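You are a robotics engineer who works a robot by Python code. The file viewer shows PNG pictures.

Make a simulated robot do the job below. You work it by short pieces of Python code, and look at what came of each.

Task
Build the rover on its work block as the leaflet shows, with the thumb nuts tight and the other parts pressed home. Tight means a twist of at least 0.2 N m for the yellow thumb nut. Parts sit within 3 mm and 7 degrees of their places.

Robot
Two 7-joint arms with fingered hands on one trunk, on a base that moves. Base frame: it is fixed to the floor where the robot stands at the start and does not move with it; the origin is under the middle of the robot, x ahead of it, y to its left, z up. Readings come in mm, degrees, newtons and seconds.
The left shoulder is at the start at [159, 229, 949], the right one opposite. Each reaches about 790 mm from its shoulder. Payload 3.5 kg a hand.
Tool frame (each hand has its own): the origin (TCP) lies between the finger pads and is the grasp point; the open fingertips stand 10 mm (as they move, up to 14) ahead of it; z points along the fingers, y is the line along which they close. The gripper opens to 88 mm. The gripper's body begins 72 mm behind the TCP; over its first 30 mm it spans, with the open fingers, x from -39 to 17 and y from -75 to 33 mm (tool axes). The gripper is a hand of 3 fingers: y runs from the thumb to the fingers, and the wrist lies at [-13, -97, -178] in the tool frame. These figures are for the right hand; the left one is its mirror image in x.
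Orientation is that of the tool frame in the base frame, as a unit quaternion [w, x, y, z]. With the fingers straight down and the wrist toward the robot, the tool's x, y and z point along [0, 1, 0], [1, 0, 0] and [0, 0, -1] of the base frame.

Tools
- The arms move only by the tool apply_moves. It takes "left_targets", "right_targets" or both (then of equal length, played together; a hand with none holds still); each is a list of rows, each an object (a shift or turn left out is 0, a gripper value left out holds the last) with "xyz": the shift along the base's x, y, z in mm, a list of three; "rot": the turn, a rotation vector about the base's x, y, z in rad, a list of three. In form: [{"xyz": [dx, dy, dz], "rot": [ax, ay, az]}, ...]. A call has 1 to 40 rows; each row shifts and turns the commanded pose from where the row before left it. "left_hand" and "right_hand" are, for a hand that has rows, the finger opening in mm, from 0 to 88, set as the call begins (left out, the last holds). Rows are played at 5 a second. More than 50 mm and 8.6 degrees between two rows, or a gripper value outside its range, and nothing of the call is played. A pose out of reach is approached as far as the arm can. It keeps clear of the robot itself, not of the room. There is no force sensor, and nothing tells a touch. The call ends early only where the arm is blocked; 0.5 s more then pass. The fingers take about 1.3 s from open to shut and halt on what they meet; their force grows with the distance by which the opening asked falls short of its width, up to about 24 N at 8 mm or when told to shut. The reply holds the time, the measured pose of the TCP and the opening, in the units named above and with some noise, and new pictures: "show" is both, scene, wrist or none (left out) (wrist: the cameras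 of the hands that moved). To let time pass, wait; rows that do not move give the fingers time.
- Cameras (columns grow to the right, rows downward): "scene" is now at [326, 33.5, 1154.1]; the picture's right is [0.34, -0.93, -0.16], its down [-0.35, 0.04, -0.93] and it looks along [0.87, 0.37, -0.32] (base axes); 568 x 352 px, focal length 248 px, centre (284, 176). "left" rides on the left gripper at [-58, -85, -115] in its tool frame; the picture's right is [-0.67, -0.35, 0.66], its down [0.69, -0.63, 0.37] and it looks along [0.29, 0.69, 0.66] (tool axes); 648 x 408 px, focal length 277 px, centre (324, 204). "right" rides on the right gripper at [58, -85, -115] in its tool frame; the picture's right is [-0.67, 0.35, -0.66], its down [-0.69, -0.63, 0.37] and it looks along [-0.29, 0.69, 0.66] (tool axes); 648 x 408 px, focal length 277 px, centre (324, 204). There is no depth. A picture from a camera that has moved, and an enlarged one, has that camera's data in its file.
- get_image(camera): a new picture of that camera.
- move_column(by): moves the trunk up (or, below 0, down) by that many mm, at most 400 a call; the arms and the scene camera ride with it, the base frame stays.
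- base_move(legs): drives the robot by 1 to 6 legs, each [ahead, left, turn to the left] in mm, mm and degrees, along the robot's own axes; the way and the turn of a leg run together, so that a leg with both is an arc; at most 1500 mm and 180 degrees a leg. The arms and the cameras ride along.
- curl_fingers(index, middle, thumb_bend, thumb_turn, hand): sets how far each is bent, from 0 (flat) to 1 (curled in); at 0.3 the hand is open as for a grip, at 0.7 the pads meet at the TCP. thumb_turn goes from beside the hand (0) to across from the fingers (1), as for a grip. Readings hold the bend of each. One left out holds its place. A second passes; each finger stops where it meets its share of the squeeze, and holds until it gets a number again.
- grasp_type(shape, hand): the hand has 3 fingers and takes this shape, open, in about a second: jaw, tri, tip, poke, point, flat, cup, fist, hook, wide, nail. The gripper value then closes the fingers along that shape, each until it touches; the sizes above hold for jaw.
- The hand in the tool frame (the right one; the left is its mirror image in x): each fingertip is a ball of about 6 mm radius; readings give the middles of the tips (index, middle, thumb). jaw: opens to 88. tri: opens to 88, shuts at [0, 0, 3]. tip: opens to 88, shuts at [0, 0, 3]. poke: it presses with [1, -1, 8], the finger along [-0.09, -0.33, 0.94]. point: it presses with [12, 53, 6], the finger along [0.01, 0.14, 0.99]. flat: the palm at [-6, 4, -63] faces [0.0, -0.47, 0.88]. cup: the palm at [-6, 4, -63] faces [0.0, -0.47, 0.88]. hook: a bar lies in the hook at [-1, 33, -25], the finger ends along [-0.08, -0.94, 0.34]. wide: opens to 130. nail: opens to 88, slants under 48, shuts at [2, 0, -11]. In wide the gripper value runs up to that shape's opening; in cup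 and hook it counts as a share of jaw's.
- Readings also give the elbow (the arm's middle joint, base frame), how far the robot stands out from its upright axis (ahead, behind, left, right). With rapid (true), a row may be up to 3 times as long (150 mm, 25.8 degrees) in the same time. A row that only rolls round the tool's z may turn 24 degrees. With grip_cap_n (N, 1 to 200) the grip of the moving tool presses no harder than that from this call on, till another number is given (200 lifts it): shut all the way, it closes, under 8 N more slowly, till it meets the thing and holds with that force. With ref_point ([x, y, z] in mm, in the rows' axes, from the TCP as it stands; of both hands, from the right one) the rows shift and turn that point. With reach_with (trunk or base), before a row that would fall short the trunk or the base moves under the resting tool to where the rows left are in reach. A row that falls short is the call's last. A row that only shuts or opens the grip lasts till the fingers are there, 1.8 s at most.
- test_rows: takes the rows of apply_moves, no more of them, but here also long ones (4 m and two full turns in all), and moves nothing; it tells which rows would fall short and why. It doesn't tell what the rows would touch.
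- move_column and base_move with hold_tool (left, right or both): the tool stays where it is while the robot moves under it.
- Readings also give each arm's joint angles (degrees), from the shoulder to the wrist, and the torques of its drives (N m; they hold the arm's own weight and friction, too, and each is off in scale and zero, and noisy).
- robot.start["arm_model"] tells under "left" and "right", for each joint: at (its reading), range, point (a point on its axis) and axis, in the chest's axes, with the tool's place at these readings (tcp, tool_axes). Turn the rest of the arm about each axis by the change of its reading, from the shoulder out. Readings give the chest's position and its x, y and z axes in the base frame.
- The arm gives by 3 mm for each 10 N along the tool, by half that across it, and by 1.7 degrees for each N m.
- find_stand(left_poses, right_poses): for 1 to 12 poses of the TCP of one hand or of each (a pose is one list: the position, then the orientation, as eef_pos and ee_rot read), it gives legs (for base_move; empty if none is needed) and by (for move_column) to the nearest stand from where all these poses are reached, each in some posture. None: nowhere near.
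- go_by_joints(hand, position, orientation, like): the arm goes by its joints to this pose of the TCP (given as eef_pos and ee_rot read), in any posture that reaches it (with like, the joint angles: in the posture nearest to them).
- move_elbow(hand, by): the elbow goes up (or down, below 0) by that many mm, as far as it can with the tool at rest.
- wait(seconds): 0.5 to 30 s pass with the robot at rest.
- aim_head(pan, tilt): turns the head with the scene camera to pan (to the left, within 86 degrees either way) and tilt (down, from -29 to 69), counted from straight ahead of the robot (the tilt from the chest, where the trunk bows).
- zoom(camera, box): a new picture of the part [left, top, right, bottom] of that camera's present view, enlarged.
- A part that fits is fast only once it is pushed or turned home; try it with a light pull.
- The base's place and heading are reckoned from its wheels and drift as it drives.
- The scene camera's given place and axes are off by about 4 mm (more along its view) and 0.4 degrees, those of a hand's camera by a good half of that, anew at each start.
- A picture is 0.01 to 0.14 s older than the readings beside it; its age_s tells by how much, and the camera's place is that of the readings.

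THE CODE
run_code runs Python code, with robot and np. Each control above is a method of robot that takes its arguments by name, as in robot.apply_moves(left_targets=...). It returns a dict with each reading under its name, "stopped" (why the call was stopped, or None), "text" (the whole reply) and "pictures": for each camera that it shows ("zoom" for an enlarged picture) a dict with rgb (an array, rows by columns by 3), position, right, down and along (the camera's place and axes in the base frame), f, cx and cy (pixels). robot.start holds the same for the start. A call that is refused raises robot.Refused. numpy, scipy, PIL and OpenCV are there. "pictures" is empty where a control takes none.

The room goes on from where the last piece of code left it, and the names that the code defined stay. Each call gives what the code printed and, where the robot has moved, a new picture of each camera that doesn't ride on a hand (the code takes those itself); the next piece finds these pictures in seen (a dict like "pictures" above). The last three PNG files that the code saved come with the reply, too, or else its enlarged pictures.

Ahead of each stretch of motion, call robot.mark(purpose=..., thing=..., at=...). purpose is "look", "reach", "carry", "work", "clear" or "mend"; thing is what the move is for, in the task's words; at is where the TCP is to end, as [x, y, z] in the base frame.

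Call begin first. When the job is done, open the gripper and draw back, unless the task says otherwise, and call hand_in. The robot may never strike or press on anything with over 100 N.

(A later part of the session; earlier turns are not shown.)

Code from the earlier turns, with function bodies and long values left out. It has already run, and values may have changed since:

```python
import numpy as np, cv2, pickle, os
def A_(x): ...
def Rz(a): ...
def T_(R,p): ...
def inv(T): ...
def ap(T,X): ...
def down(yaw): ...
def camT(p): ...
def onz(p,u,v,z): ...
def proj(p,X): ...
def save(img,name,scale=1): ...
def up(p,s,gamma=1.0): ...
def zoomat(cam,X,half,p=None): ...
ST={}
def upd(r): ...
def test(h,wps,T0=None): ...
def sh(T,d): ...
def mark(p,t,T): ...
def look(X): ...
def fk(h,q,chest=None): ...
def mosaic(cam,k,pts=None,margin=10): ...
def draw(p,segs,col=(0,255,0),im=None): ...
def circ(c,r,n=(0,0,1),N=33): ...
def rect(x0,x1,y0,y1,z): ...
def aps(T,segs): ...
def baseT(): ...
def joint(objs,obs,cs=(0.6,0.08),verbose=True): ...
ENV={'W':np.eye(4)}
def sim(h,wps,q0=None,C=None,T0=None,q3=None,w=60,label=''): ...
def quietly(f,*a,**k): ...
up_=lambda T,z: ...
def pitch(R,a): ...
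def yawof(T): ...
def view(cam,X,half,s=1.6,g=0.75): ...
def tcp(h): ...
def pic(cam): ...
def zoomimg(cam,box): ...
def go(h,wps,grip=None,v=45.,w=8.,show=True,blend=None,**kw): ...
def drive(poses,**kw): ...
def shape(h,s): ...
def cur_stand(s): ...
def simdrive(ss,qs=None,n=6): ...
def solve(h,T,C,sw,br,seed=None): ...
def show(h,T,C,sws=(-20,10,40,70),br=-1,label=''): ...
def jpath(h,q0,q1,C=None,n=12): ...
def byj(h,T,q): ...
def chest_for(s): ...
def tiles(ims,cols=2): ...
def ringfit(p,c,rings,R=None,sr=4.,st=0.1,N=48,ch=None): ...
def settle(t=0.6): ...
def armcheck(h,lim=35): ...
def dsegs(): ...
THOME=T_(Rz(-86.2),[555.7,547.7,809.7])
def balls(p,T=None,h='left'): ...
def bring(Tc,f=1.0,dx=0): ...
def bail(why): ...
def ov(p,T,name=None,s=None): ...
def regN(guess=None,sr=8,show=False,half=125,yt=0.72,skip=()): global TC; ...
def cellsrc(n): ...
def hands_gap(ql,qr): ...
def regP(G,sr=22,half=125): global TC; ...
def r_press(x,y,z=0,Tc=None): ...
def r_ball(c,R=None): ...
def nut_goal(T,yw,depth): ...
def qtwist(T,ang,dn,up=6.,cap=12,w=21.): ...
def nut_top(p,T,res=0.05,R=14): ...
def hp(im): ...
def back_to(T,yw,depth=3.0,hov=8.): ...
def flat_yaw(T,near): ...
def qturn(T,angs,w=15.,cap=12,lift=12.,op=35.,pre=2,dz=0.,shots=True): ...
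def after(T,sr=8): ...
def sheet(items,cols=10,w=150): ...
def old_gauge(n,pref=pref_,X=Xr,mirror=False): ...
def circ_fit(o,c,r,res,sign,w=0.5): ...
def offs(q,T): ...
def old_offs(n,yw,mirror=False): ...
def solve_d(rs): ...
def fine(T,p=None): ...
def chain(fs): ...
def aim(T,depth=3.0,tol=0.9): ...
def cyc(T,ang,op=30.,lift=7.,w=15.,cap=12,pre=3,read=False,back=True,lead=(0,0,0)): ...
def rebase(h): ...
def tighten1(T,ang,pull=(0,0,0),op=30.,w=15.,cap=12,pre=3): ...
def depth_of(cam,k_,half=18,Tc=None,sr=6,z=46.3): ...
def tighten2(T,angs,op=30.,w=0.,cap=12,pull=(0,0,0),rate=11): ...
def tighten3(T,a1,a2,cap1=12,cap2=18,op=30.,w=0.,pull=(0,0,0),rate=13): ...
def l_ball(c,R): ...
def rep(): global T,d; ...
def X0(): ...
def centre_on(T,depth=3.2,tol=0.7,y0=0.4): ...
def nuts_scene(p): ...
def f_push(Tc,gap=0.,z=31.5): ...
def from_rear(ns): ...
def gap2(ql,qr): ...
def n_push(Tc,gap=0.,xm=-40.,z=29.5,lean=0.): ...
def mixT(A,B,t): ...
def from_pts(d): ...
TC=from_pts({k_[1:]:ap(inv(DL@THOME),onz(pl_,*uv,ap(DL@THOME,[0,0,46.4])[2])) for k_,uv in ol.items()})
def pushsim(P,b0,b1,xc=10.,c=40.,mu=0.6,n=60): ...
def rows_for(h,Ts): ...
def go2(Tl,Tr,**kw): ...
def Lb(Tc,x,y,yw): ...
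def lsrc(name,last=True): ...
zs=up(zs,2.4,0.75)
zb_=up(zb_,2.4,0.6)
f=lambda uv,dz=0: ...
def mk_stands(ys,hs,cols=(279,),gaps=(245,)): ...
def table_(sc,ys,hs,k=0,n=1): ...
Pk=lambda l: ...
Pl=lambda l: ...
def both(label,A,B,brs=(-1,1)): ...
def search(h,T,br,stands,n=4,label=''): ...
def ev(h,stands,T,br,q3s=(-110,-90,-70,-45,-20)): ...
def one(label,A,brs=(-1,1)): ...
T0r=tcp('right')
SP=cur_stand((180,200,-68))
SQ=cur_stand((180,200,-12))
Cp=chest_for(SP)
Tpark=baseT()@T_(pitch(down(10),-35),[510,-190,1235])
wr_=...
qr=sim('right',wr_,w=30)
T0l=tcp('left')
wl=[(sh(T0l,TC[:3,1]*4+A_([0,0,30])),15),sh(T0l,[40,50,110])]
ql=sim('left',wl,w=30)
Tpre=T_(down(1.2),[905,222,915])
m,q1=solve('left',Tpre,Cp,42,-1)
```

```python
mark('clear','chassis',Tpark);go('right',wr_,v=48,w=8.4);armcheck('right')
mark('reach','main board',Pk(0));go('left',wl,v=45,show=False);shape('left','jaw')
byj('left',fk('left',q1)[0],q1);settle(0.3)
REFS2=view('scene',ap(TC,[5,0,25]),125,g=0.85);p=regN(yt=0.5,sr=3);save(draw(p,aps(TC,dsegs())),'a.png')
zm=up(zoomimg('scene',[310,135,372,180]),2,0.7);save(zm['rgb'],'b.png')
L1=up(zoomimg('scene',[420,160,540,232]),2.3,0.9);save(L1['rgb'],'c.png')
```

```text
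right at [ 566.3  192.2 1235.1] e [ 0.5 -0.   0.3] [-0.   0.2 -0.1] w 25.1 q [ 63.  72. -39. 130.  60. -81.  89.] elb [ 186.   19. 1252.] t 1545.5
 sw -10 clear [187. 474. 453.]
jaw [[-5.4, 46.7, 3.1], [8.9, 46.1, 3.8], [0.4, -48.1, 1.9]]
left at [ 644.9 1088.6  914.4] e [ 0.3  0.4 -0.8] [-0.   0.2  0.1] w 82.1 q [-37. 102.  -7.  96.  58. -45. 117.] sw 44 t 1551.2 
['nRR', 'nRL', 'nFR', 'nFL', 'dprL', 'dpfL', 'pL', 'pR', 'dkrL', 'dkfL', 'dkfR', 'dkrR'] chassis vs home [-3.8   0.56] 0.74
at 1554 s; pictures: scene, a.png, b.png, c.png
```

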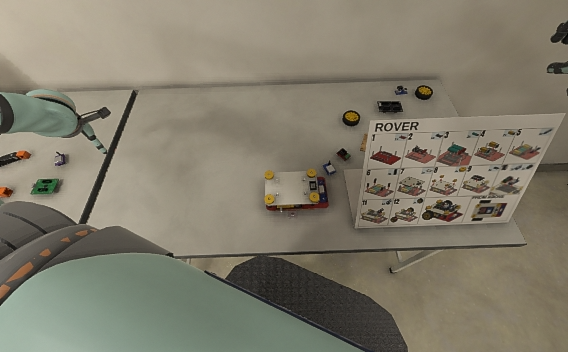

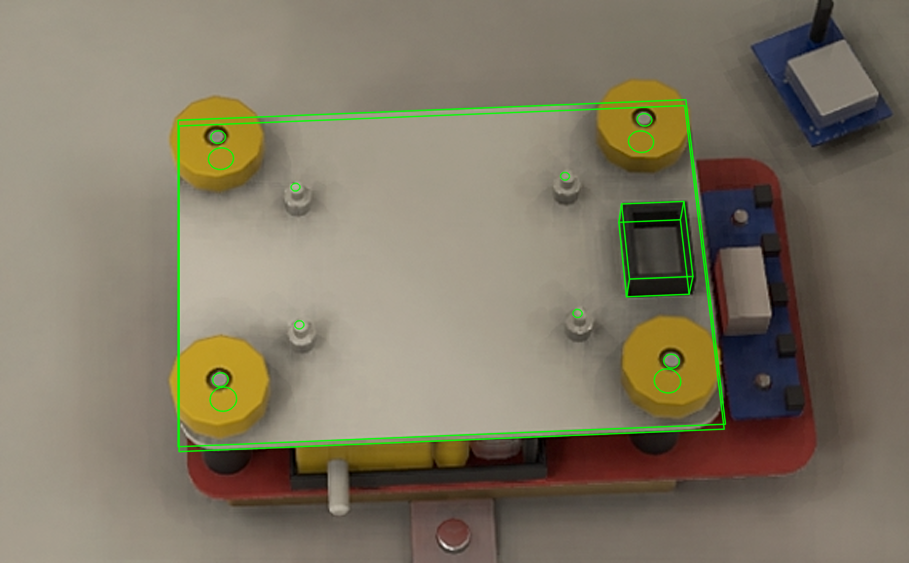

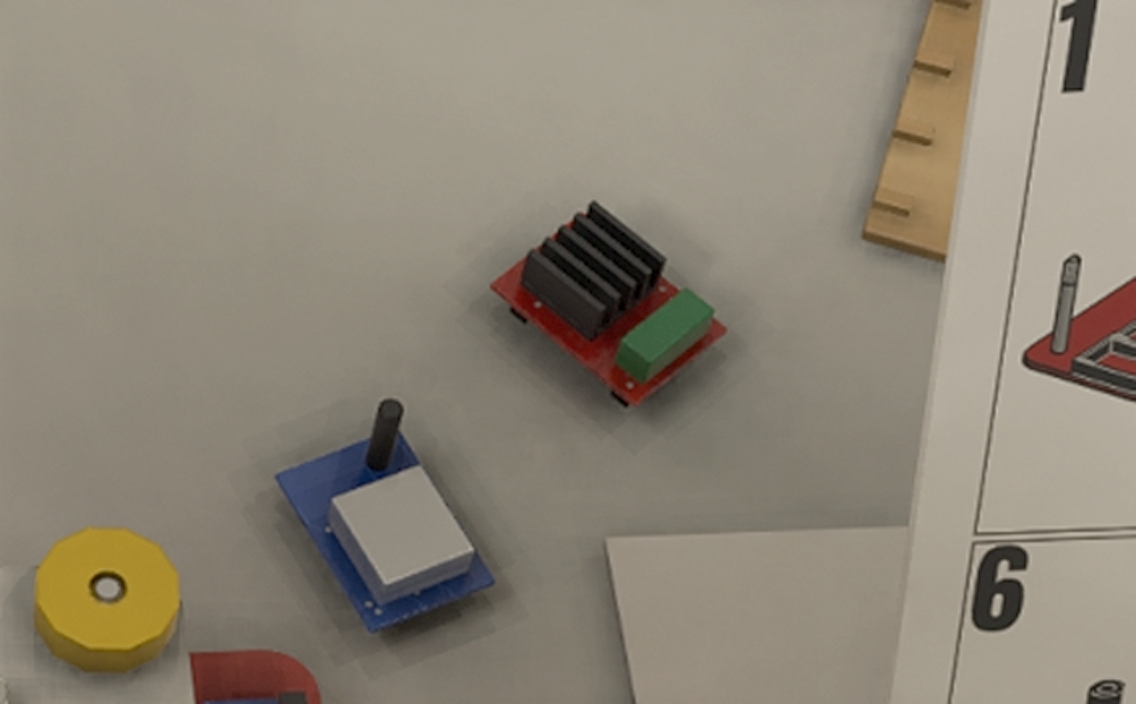

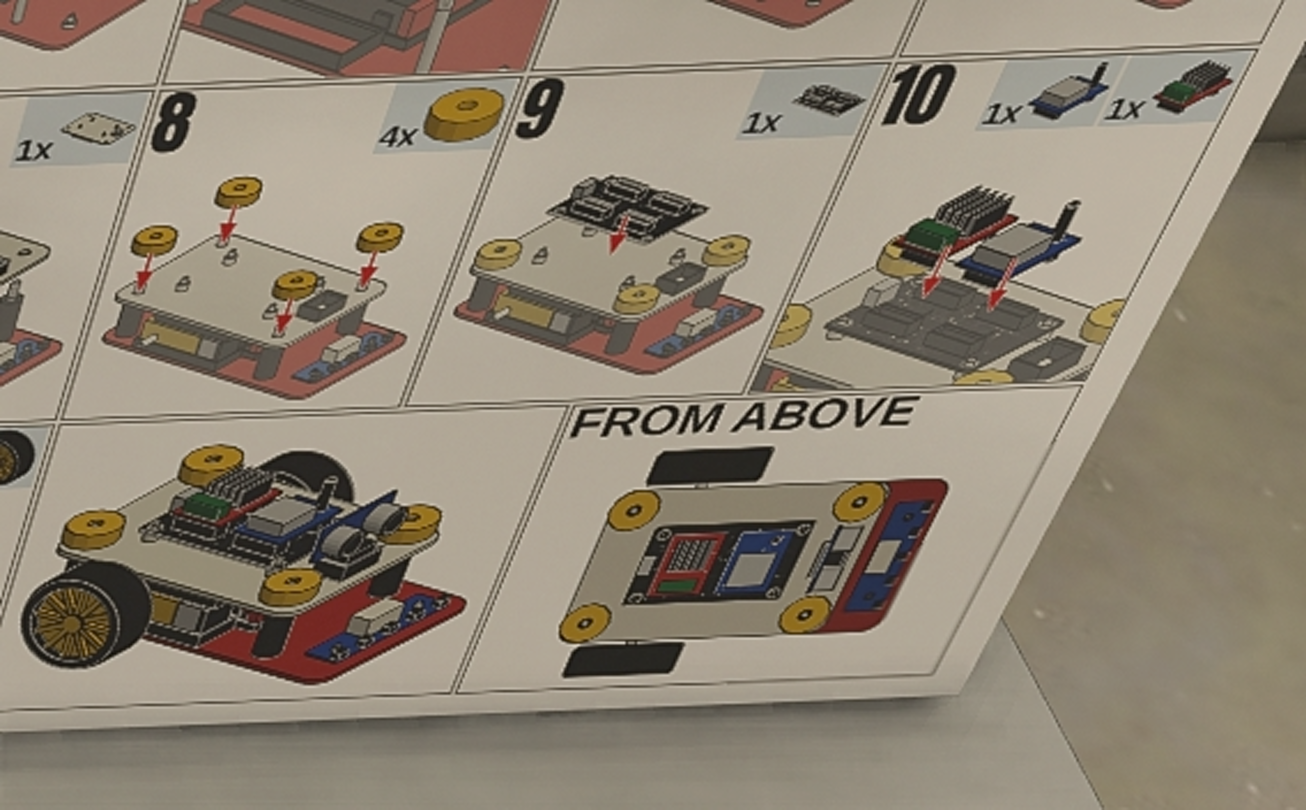

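```python
TC_S2=TC.copy();THOME_S2=THOME.copy();W_S2=ENV['W'].copy();ZS2=dict(zm=zm,zb=zb_,zs=zs,chassis=REFS2)
mid=(158,378,-44);simdrive([mid,SP])
r=drive([mid,SP]);armcheck('left');look([900,230,800]);settle(0.3)
z1=up(zoomat('scene',[925,204,795],80),2,0.6);save(z1['rgb'],'a.png')
h1=up(mosaic('left',2),1.0,0.7);save(h1['rgb'],'b.png');print(tcp('left')[:3,3])
```

```text
left leaf/wall/table [133. 109. 165.] tcp path [[642.0, 1089.0], [752.0, 893.0], [820.0, 679.0], [885.0, 455.0], [903.0, 223.0]] z 917.0
right leaf/wall/table [187. 475. 453.] tcp path [[563.0, 194.0], [493.0, 33.0], [391.0, -110.0], [305.0, -231.0], [196.0, -333.0]] z 1237.0
gaps [241, 238, 237, 237, 240, 244, 250, 245, 241, 239, 239, 241, 244]
t 1559.3 base [171.5, 212.0, -68.4] chest [164.9, 221.7, 1243.0] trunk [-318.0, 136.0] stopped None []
took 8.099999999999909 stands out [547.0, 258.0, 745.0, 550.0]
 sw 44 clear [130. 121. 165.]
[899.59 213.65 914.94]
at 1564 s; pictures: scene, a.png, b.png
```

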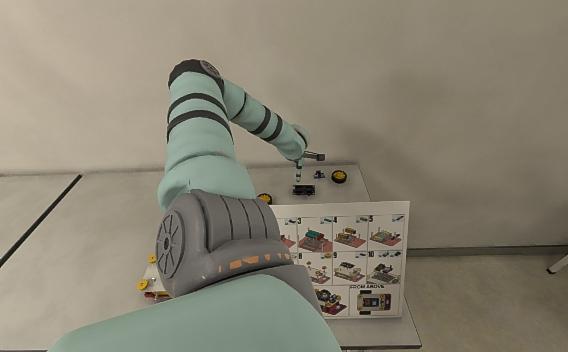

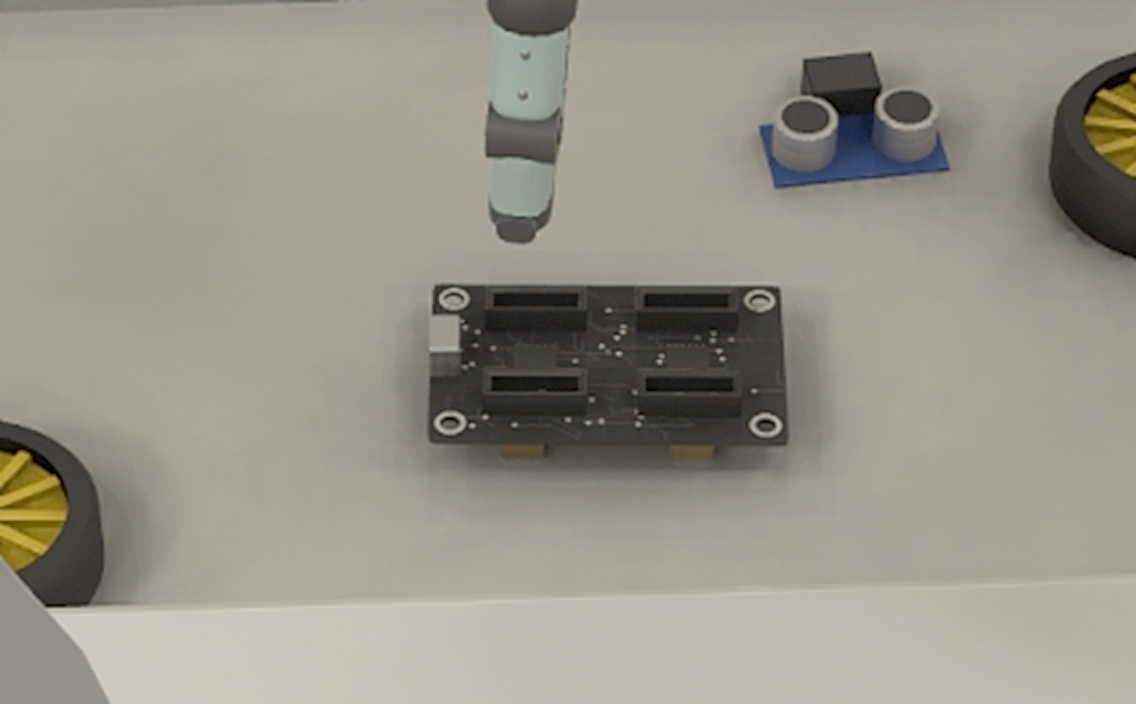

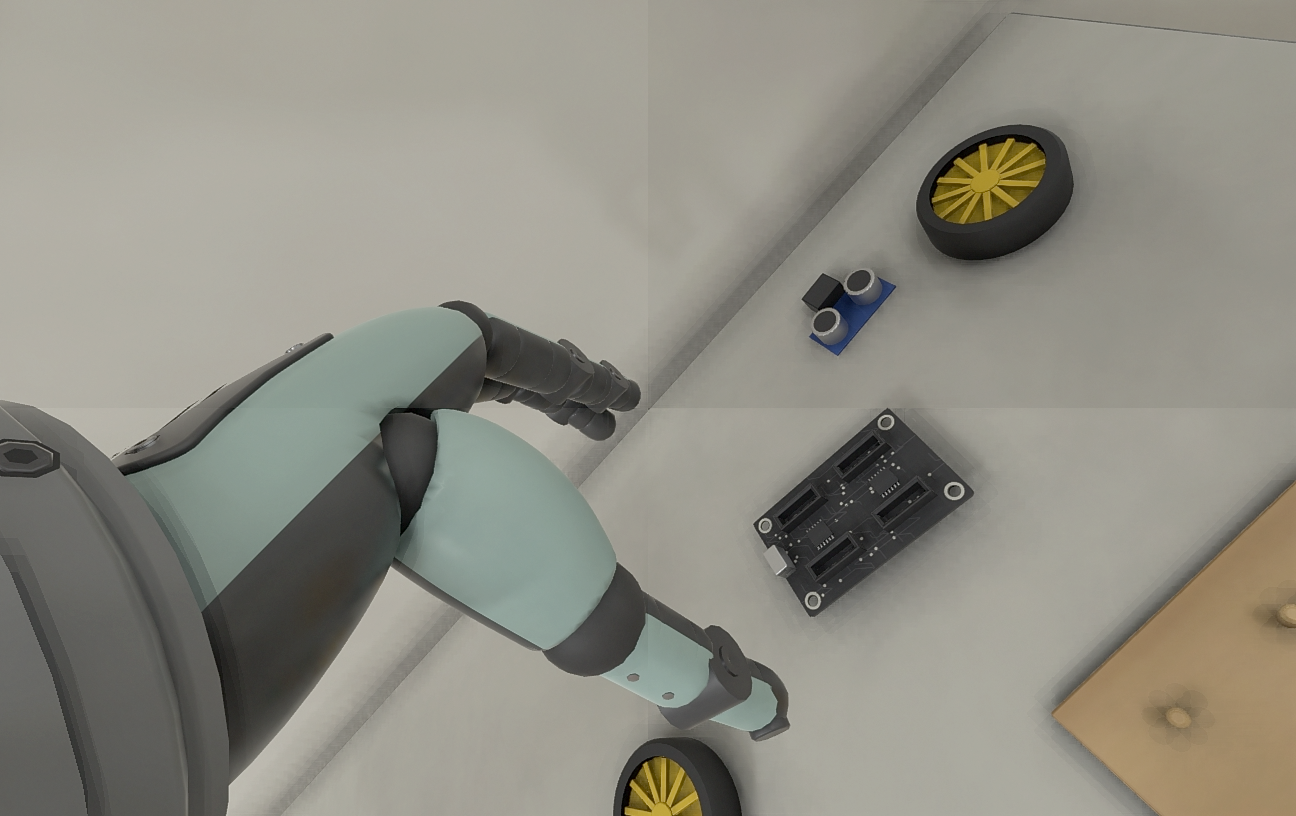

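```python
rebase('left')
hb=view('left',[923,204,795],62,s=2.2,g=0.6);save(hb['rgb'],'a.png')
hs_=view('left',[1012,140,790],45,s=2.2,g=0.7);save(hs_['rgb'],'b.png')
hw=view('left',[1004,60,790],55,s=2.2,g=0.7);save(hw['rgb'],'c.png')
for n in ('joint','ringfit','snap','track','retrack'): lsrc(n)
```

```text
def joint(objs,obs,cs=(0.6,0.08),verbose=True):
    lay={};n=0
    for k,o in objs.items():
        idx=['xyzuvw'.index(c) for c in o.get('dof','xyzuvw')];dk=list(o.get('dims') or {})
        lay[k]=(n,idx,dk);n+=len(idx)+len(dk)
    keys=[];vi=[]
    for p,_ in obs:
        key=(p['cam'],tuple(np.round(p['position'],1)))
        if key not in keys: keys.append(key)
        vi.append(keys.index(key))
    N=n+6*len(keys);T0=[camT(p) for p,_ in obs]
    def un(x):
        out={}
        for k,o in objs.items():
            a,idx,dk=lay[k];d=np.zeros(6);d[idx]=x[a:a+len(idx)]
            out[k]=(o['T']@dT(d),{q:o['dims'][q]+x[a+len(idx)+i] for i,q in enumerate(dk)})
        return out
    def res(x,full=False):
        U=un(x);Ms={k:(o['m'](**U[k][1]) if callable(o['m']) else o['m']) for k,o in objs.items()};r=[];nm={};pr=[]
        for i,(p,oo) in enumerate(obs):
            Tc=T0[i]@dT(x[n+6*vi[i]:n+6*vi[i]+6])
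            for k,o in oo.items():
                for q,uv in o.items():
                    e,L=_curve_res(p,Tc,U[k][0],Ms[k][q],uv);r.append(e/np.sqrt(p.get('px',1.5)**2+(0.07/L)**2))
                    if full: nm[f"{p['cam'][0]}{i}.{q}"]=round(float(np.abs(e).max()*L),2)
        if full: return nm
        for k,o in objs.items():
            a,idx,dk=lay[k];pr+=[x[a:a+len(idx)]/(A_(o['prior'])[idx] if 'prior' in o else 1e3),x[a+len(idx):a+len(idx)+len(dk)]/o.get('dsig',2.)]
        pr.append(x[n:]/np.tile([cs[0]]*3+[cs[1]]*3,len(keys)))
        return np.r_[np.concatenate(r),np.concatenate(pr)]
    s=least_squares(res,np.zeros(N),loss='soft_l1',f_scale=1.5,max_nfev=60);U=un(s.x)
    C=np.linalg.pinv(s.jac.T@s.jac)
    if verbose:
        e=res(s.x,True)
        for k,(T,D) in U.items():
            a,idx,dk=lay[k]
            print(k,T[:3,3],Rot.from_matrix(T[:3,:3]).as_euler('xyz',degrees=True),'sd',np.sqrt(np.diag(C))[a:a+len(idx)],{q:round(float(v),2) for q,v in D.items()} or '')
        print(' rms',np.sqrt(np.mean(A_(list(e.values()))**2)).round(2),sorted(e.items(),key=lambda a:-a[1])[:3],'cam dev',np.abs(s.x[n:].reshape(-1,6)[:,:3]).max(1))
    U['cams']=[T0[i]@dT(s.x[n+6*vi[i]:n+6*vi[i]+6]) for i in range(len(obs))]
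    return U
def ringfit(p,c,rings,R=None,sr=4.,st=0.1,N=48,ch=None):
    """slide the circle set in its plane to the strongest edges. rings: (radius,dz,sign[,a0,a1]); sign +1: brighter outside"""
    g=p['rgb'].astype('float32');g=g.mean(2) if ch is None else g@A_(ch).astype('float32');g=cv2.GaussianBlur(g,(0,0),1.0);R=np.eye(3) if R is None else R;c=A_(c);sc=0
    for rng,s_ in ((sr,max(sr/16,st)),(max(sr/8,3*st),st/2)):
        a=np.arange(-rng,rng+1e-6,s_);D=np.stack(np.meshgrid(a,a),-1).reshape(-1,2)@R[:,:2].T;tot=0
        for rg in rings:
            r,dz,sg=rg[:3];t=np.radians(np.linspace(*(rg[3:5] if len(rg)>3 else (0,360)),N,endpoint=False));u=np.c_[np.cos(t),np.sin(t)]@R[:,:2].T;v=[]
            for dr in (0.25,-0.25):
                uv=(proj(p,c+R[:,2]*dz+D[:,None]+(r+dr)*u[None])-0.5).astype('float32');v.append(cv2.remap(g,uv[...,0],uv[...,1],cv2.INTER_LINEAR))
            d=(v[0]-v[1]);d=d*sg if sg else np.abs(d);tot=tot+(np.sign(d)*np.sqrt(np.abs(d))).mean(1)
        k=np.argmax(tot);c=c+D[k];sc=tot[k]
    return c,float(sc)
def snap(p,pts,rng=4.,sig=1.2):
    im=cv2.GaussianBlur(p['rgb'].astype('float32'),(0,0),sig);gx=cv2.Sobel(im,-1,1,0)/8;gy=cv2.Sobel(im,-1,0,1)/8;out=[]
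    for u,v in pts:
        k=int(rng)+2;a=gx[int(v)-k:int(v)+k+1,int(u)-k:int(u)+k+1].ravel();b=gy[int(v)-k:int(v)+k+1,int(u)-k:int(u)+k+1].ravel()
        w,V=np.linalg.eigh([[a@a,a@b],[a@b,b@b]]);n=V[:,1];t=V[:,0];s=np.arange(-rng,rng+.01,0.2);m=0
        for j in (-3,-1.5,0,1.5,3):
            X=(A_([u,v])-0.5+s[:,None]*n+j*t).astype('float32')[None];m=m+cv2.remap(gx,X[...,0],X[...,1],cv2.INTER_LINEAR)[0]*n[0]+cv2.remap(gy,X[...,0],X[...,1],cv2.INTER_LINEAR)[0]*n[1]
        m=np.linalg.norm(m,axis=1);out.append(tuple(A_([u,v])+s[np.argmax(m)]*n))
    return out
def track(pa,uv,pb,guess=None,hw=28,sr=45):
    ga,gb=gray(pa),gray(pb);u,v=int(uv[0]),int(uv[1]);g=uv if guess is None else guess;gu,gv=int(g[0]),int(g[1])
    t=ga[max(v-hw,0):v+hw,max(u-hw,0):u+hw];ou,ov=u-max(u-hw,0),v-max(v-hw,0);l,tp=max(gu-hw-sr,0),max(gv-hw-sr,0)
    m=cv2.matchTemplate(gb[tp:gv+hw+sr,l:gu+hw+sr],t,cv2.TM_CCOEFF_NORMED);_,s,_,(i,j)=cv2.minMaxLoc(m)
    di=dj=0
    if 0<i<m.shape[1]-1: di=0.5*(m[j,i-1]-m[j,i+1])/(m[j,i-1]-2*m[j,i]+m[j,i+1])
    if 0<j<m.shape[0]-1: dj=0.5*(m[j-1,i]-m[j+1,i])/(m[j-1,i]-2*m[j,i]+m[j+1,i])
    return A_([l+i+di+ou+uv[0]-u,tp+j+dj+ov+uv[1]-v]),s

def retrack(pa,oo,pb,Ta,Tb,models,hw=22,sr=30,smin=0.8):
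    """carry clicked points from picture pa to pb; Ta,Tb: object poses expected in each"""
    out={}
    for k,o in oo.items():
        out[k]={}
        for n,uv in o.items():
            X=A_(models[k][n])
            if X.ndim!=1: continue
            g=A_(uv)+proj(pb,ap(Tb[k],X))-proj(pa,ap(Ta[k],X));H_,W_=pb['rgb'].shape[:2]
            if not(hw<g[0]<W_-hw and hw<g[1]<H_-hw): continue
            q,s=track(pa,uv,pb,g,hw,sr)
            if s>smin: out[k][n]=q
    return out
at 1569 s; pictures: a.png, b.png, c.png
```

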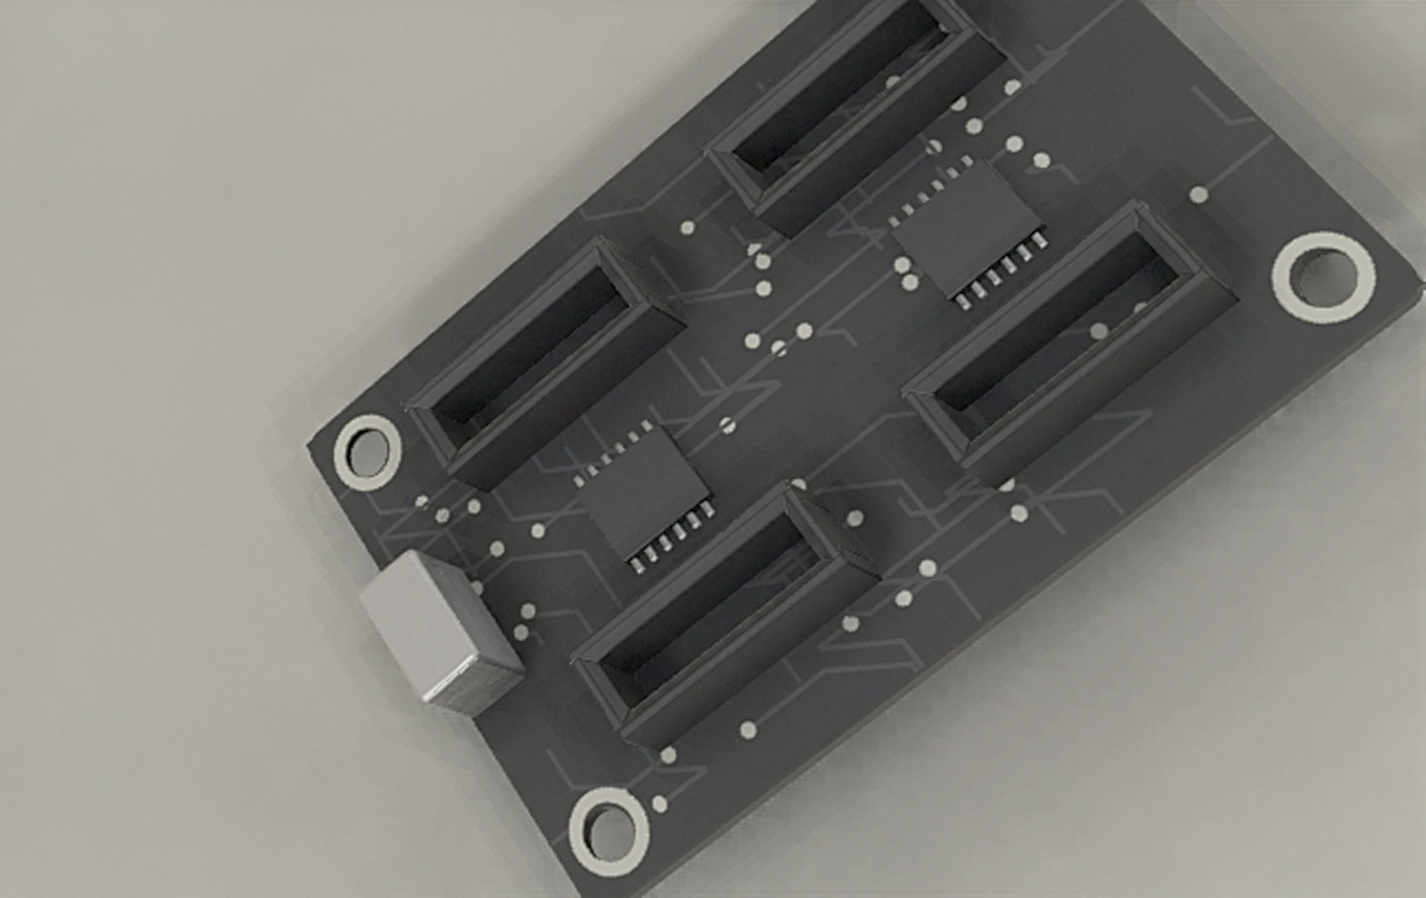

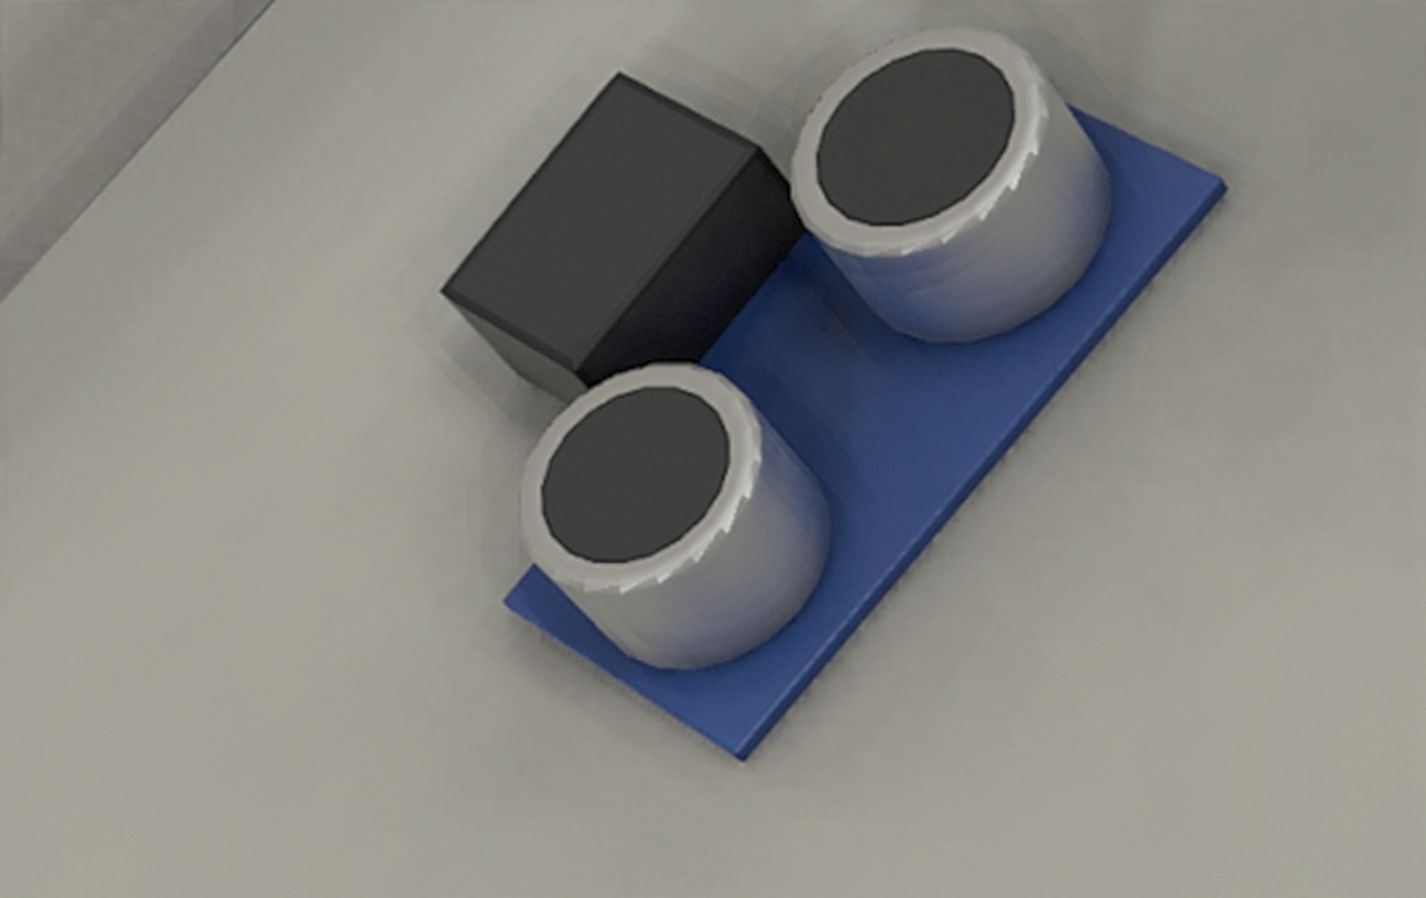

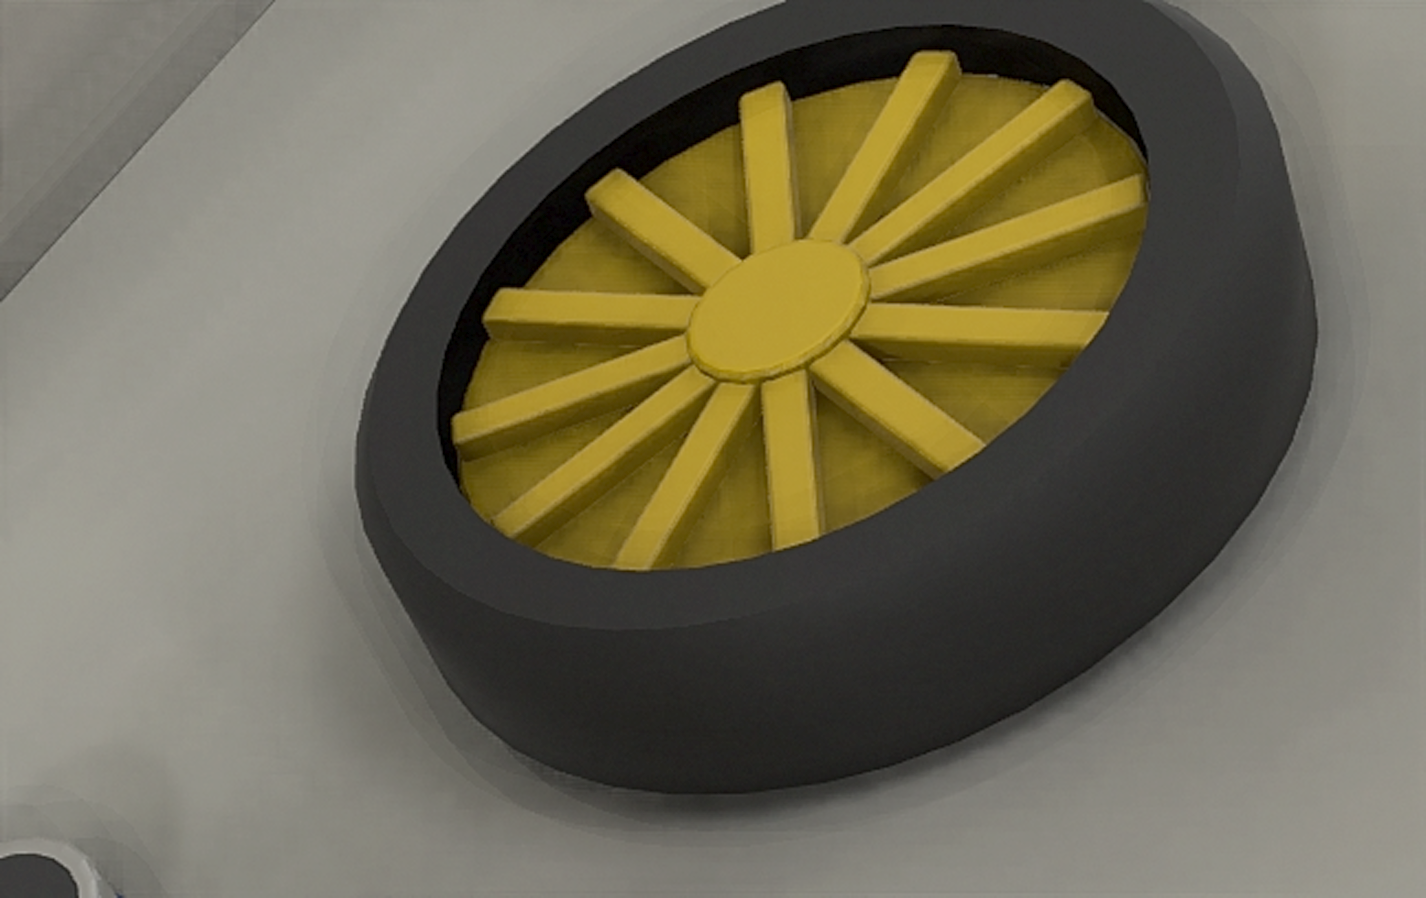

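```python
code25='''
def brd(a=36.75,b=20.9): return {'hRL':[-a,b,0],'hRR':[-a,-b,0],'hFL':[a,b,0],'hFR':[a,-b,0]}
def holes(p,T,sr=3,smin=7.5,show=False):
    o={}
    for n,x in brd().items():
        X=ap(T,x);uv=proj(p,X)
        if not(10<uv[0]<p['rgb'].shape[1]-10 and 10<uv[1]<p['rgb'].shape[0]-10): continue
        c,s=ringfit(p,X,[(3.7,0,-1),(2.45,0,1)],R=T[:3,:3],sr=sr)
        if show: print(n,round(s,1),(c-X).round(1))
        if s>smin: o[n]=tuple(proj(p,c))
    return o
'''
exec(code25)
hb2=up(mosaic('left',5,ap(T_(Rz(-89),[918,192,795]),rect(-50,50,-35,35,0)),margin=12),1,0.6)
cl={'hRL':(367,452),'hRR':(609,831),'hFR':(1323,277)};cs_={'hRL':(454,299),'hFL':(759,301),'hFR':(765,425),'hRR':(450,423)}
U=joint({'B':dict(m=brd,T=T_(Rz(-89),[920,195,795]),dims=dict(a=36.75,b=20.9),dsig=0.3,dof='xyzw')},[(hb,{'B':cl}),(z1,{'B':cs_})],cs=(1,.15));TB=U['B'][0]
print([np.linalg.norm(onz(hb,u,v,TB[2,3])-onz(hb,1323,277,TB[2,3])).round(2) for u,v in ((1272,277),(1376,277),(1289,277),(1357,277))])
o1=holes(hb2,TB,show=True);o2=holes(z1,TB,smin=3,show=True)
U=joint({'B':dict(m=brd,T=TB,dims=dict(a=36.75,b=20.9),dsig=0.3,dof='xyzuvw')},[(hb2,{'B':o1}),(z1,{'B':o2})],cs=(1,.15))
U=joint({'B':dict(m=brd(),T=TB,dof='xyzw')},[(hb2,{'B':o1})],cs=(.01,.01));TB=U['B'][0]
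print(ST['t'],robot.get_image(camera='scene').get('t'))
```

```text
B [924.05 194.49 793.85] [  0.     0.   -89.57] sd [1.1  1.34 1.64 0.18] {'a': 36.72, 'b': 20.79}
 rms 0.05 [('s1.hFR', 0.09), ('s1.hFL', 0.08), ('s1.hRL', 0.06)] cam dev [0.08 0.07]
[np.float64(3.63), np.float64(3.69), np.float64(2.41), np.float64(2.37)]
hRL 16.9 [-0.1  0.   0. ]
hRR 17.2 [ 0.2 -0.   0. ]
hFL 17.6 [-0.1 -0.   0. ]
hFR 18.3 [ 0.2 -0.   0. ]
hRL 11.9 [-1.   0.2  0. ]
hRR 13.8 [-0.7  0.2  0. ]
hFL 11.6 [-1.   0.2  0. ]
hFR 14.1 [-0.6  0.3  0. ]
B [924.13 194.54 793.57] [ -0.16   0.01 -89.56] sd [1.12 1.38 1.77 0.94 0.51 0.3 ] {'a': 36.78, 'b': 20.82}
 rms 0.04 [('l0.hRL', 0.05), ('s1.hRL', 0.05), ('s1.hFR', 0.05)] cam dev [0.06 0.06]
B [924.24 194.53 793.54] [  0.     0.   -89.56] sd [0.18 0.36 0.77 0.2 ] 
 rms 0.13 [('l0.hRL', 0.16), ('l0.hFL', 0.14), ('l0.hFR', 0.11)] cam dev [0.]
1561.0 None
at 1580 s; pictures: 3987_zoom.png, 3988_zoom.png, 3989_zoom.png
```

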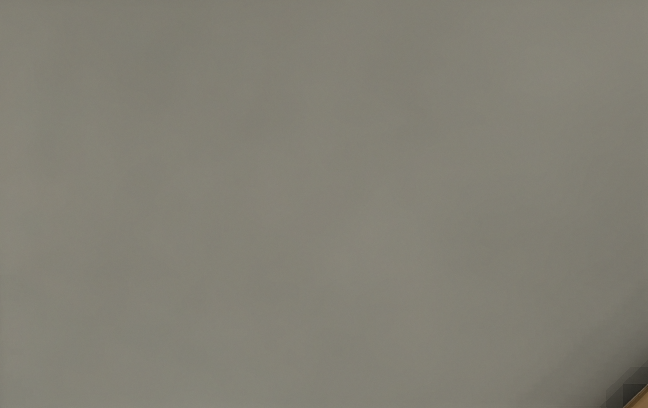

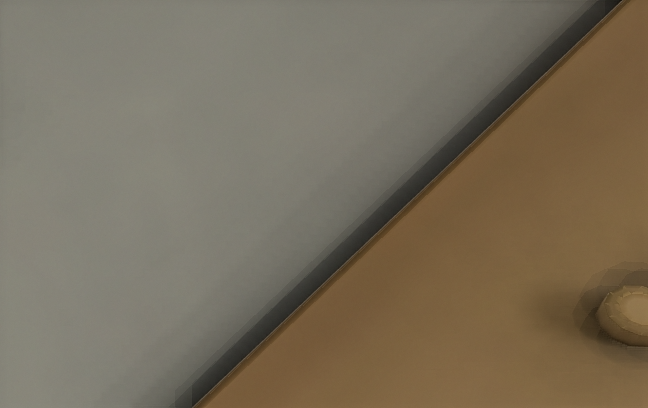

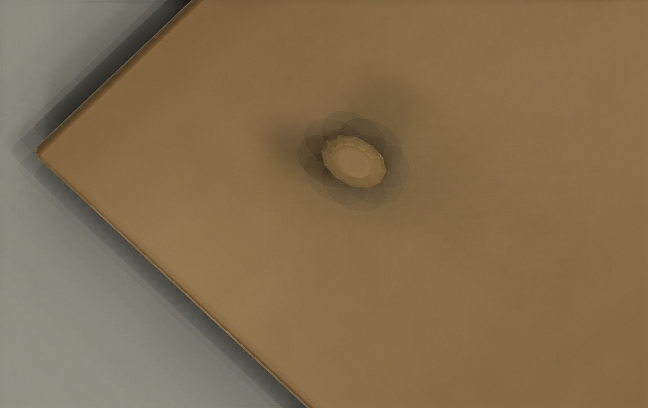

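```python
a1=zoomimg('scene',[120,240,200,310]);f1=pic('scene');upd(robot.wait(seconds=1.0));print(ST['t'],ST['robot x, y, heading'],ST['left_joint angles'],ST['right_joint angles'])
a2=zoomimg('scene',[120,240,200,310]);f2=pic('scene')
d=np.abs(cv2.GaussianBlur(f1['rgb'].astype('float32'),(0,0),1)-cv2.GaussianBlur(f2['rgb'].astype('float32'),(0,0),1)).mean(2);print(d.max(),np.unravel_index(d.argmax(),d.shape))
save(tiles([a1['rgb'],a2['rgb']],2),'a.png')
```

```text
1583.1 [171.5, 212.2, -68.4] [-36.6, 102.3, -7.0, 95.8, 58.4, -45.3, 116.7] [63.4, 72.8, -39.2, 129.8, 59.3, -80.4, 89.2]
5.201594 (np.int64(159), np.int64(291))
at 1584 s; pictures: scene, a.png
```

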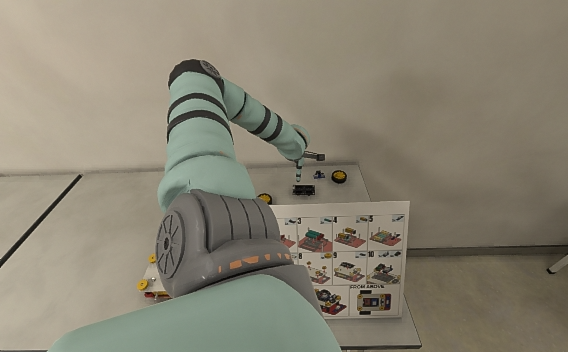

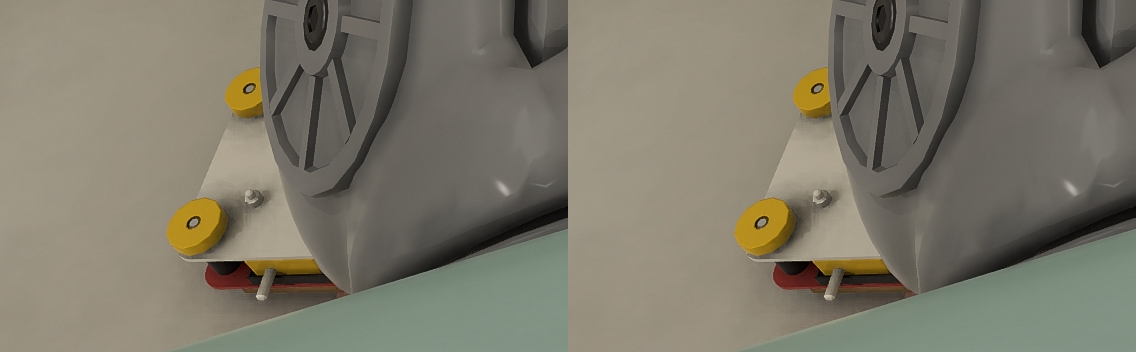

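```python
code25+='''
def pads_in(p,T,r=1.6,thr=40):
    """white pads of the main board: centroids near their foreseen places"""
    g=cv2.GaussianBlur(p['rgb'].astype('float32').mean(2),(0,0),0.8);o={}
    for n,x in PADS.items():
        X=ap(T,x);uv=proj(p,X);s=p['f']/ap(inv(camT(p)),X)[2];k=int(r*s)+2
        if not(k+3<uv[0]<g.shape[1]-k-3 and k+3<uv[1]<g.shape[0]-k-3): continue
        u,v=int(uv[0]),int(uv[1]);w=g[v-k:v+k+1,u-k:u+k+1];b=np.percentile(w,25)
        if w.max()-b<thr: continue
        m=(w>(b+w.max())/2).astype('uint8');nl,lab,st,ce=cv2.connectedComponentsWithStats(m)
        if nl<2: continue
        i=1+np.argmin(np.linalg.norm(ce[1:]+0.5-(uv-[u-k,v-k]),axis=1));e=proj(p,ap(T,A_(circ(x,0.8,N=16))));ar=cv2.contourArea(e.astype('float32'))
        if st[i,0]==0 or st[i,1]==0 or st[i,0]+st[i,2]>2*k or st[i,1]+st[i,3]>2*k or not 0.55*ar<st[i,4]<1.7*ar: continue
        o[n]=tuple(ce[i]+0.5+[u-k,v-k])
    return o
def BM(): return dict(brd(36.75,20.82),**PADS)
def bsegs(): return [A_(rect(-41.5,41.5,-25.3,25.3,0))]+[A_(circ(x,3.7)) for x in brd().values()]+[A_(rect(x0,x1,y0,y1,SKH)) for x0,x1 in SKX for y0,y1 in SKY]
def fitB(p,T,sr=3,dof='xyzuvw',prior=(5,5,5,5,5,5),verbose=True):
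    o=holes(p,T,sr)
    if len(o)>=2: T=joint({'B':dict(m=BM(),T=T,dof=dof,prior=[5,5,2,1,1,5])},[(p,{'B':o})],cs=(.01,.01),verbose=False)['B'][0]
    for it in range(2):
        oo=dict(o,**pads_in(p,T));T=joint({'B':dict(m=BM(),T=T,dof=dof,prior=list(prior))},[(p,{'B':oo})],cs=(.01,.01),verbose=verbose and it==1)['B'][0]
    if verbose: print(len(o),'holes',len(oo)-len(o),'pads')
    return T,oo
'''
exec(code25)
U=joint({'B':dict(m=brd(36.75,20.82),T=TB,dof='xyzw')},[(hb2,{'B':o1})],cs=(.01,.01));TB=U['B'][0]
uvs=[(687,228),(763,261),(763,288),(753,341),(805,330),(902,265),(910,282),(974,126),(1014,144),(1041,160),(1012,88),(1199,194),(1019,513),(927,568),(904,599),(850,623),(748,730),(659,804),(855,518),(538,531),(497,549),(474,507),(443,515),(528,611),(521,633)]
Tb_=joint({'B':dict(m=brd(36.75,20.82),T=TB,dof='xyw')},[(hb,{'B':holes(hb,TB)})],cs=(.01,.01))['B'][0]
PADS={'p%d'%i:list(ap(inv(Tb_),onz(hb,u,v,TB[2,3]))) for i,(u,v) in enumerate(uvs)}
PADS={n:list(ap(inv(TB),onz(hb2,*uv,TB[2,3]))) for n,uv in pads_in(hb2,TB).items()};print(len(PADS))
f=lambda uv,dz=0:ap(inv(Tb_),onz(hb,*uv,TB[2,3]+dz)).round(1)[:2].tolist()
print('base',f((688,323)),f((1240,299)),f((882,577)),f((1007,55)),'pcb',f((307,446)),f((1424,285)))
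for dz in (6,7,8): print(dz,'top',f((656,299),dz),f((1208,270),dz),f((846,556),dz),f((977,33),dz),'|',f((405,408),dz),f((599,237),dz),f((570,659),dz),f((620,732),dz),f((786,481),dz),f((901,393),dz),f((1141,200),dz),f((704,153),dz))
print('inner',[f(uv,7) for uv in ((600,660),(636,708),(826,556),(787,500))])
Rg=down(yawof(TB)+90);Gb=T_(Rg,ap(TB,[-1,0,0.2])-Rg@A_([0,0,3.0]))
go('left',[up_(Gb,60),(up_(Gb,24),15)],grip=64,grip_cap_n=200,v=30,blend=0);settle(0.3);rebase('left');print(ST['left_fingertips'])
hb3=view('left',TB[:3,3],70,s=2.2,g=0.6);SKH=7;SKX=((-29.3,-4.3),(6.9,31.9));SKY=((9.8,17.8),(-17.8,-9.8));TB2,oo=fitB(hb3,TB,dof='xyzw');save(draw(hb3,aps(TB2,bsegs())),'a.png')
```

```text
B [924.12 194.49 793.76] [  0.     0.   -89.56] sd [0.18 0.36 0.77 0.19] 
 rms 0.06 [('l0.hRL', 0.08), ('l0.hFL', 0.07), ('l0.hRR', 0.04)] cam dev [0.]
B [924.11 194.5  793.76] [  0.     0.   -89.55] sd [0.1  0.1  0.12] 
 rms 0.05 [('l0.hRL', 0.06), ('l0.hRR', 0.05), ('l0.hFR', 0.03)] cam dev [0.]
25
base [-4.8, 10.0] [31.1, -18.2] [-4.9, -18.1] [31.2, 10.1] pcb [-41.6, 25.5] [41.6, -25.8]
6 top [-4.6, 10.6] [31.1, -17.3] [-5.0, -17.3] [30.9, 10.3] | [-29.4, 18.4] [-5.2, 18.8] [-29.4, -9.7] [-29.2, -17.2] [-5.2, -9.4] [6.8, -9.7] [31.2, -9.7] [6.8, 18.3]
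7 top [-4.4, 10.1] [31.2, -17.7] [-4.8, -17.7] [31.0, 9.7] | [-29.1, 17.9] [-5.0, 18.2] [-29.1, -10.1] [-28.9, -17.6] [-5.0, -9.8] [6.9, -10.1] [31.2, -10.1] [7.0, 17.8]
8 top [-4.2, 9.6] [31.2, -18.1] [-4.6, -18.1] [31.0, 9.2] | [-28.8, 17.3] [-4.8, 17.7] [-28.8, -10.5] [-28.6, -18.0] [-4.8, -10.3] [7.1, -10.6] [31.2, -10.6] [7.1, 17.2]
inner [[-26.9, -11.8], [-26.6, -16.8], [-6.1, -16.7], [-5.9, -11.1]]
left at [924.1 195.5 821. ] e [-1.4  0.1  0.1] [0.1 0.1 0.1] w 65.5 q [ -9.  77. -20.  78.  50. -52. 101.] elb [ 669.  389. 1162.] t 1587.6
[[-5.1, 38.6, 3.9], [8.5, 38.2, 2.5], [-0.1, -38.9, 2.6]]
B [923.6  195.37 794.13] [  0.     0.   -89.62] sd [0.09 0.12 0.2  0.08] 
 rms 0.03 [('l0.hRL', 0.09), ('l0.hFL', 0.07), ('l0.p1', 0.04)] cam dev [0.]
3 holes 21 pads
at 1588 s; pictures: scene, a.png
```

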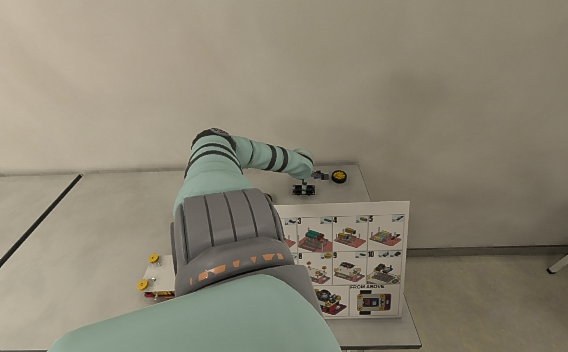

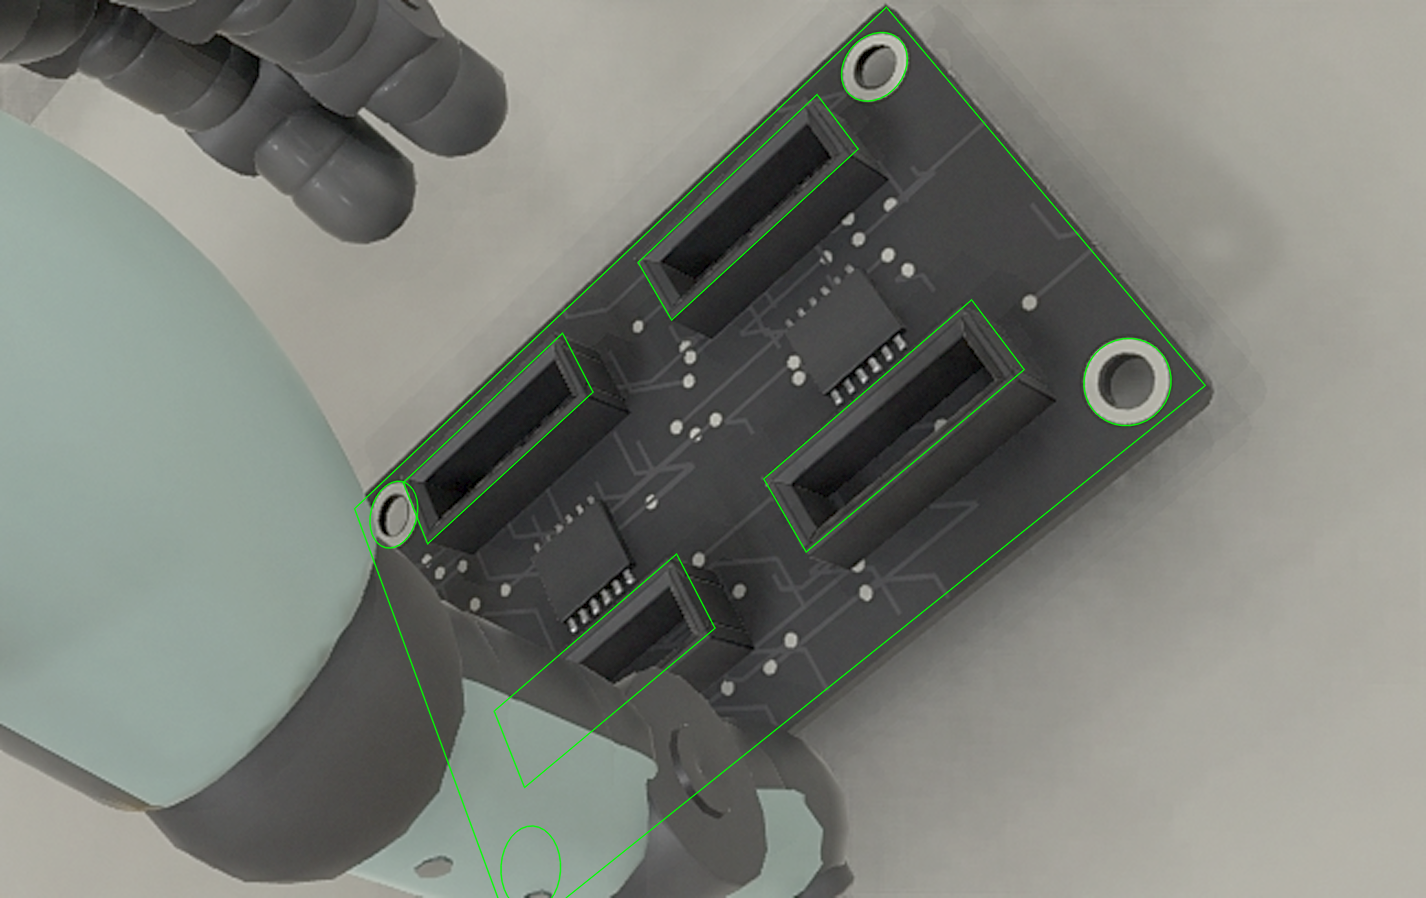

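```python
TB=TB2;SKX=((-29.1,-4.9),(6.9,31.2));SKY=((10,17.9),(-17.9,-10))
Gb=T_(down(yawof(TB)+90),[0,0,0]);Gb[:3,3]=ap(TB,[-1,0,0.0])-Gb[:3,:3]@A_([0,0,3.0])
go('left',[(Gb,8)],grip=60,show=False);settle(0.3)
p=view('left',ap(TB,[10,0,0]),62,s=2.2,g=0.6);TB,oo=fitB(p,TB,dof='xyzw');print('tips on board',ap(inv(TB)@tcp('left'),A_(ST['left_fingertips'])).round(1));save(draw(p,aps(TB,bsegs())+balls(p)),'a.png');lsrc('grip')
```

```text
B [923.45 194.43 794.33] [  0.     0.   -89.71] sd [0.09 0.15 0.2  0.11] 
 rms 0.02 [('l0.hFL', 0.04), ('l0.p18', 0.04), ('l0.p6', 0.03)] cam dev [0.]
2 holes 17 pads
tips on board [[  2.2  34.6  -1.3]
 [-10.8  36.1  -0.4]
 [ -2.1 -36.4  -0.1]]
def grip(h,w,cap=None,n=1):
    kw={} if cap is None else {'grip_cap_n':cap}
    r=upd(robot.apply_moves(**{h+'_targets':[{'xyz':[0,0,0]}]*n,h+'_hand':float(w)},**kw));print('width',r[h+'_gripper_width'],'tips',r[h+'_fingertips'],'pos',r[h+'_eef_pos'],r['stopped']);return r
at 1589 s; pictures: scene, a.png
```

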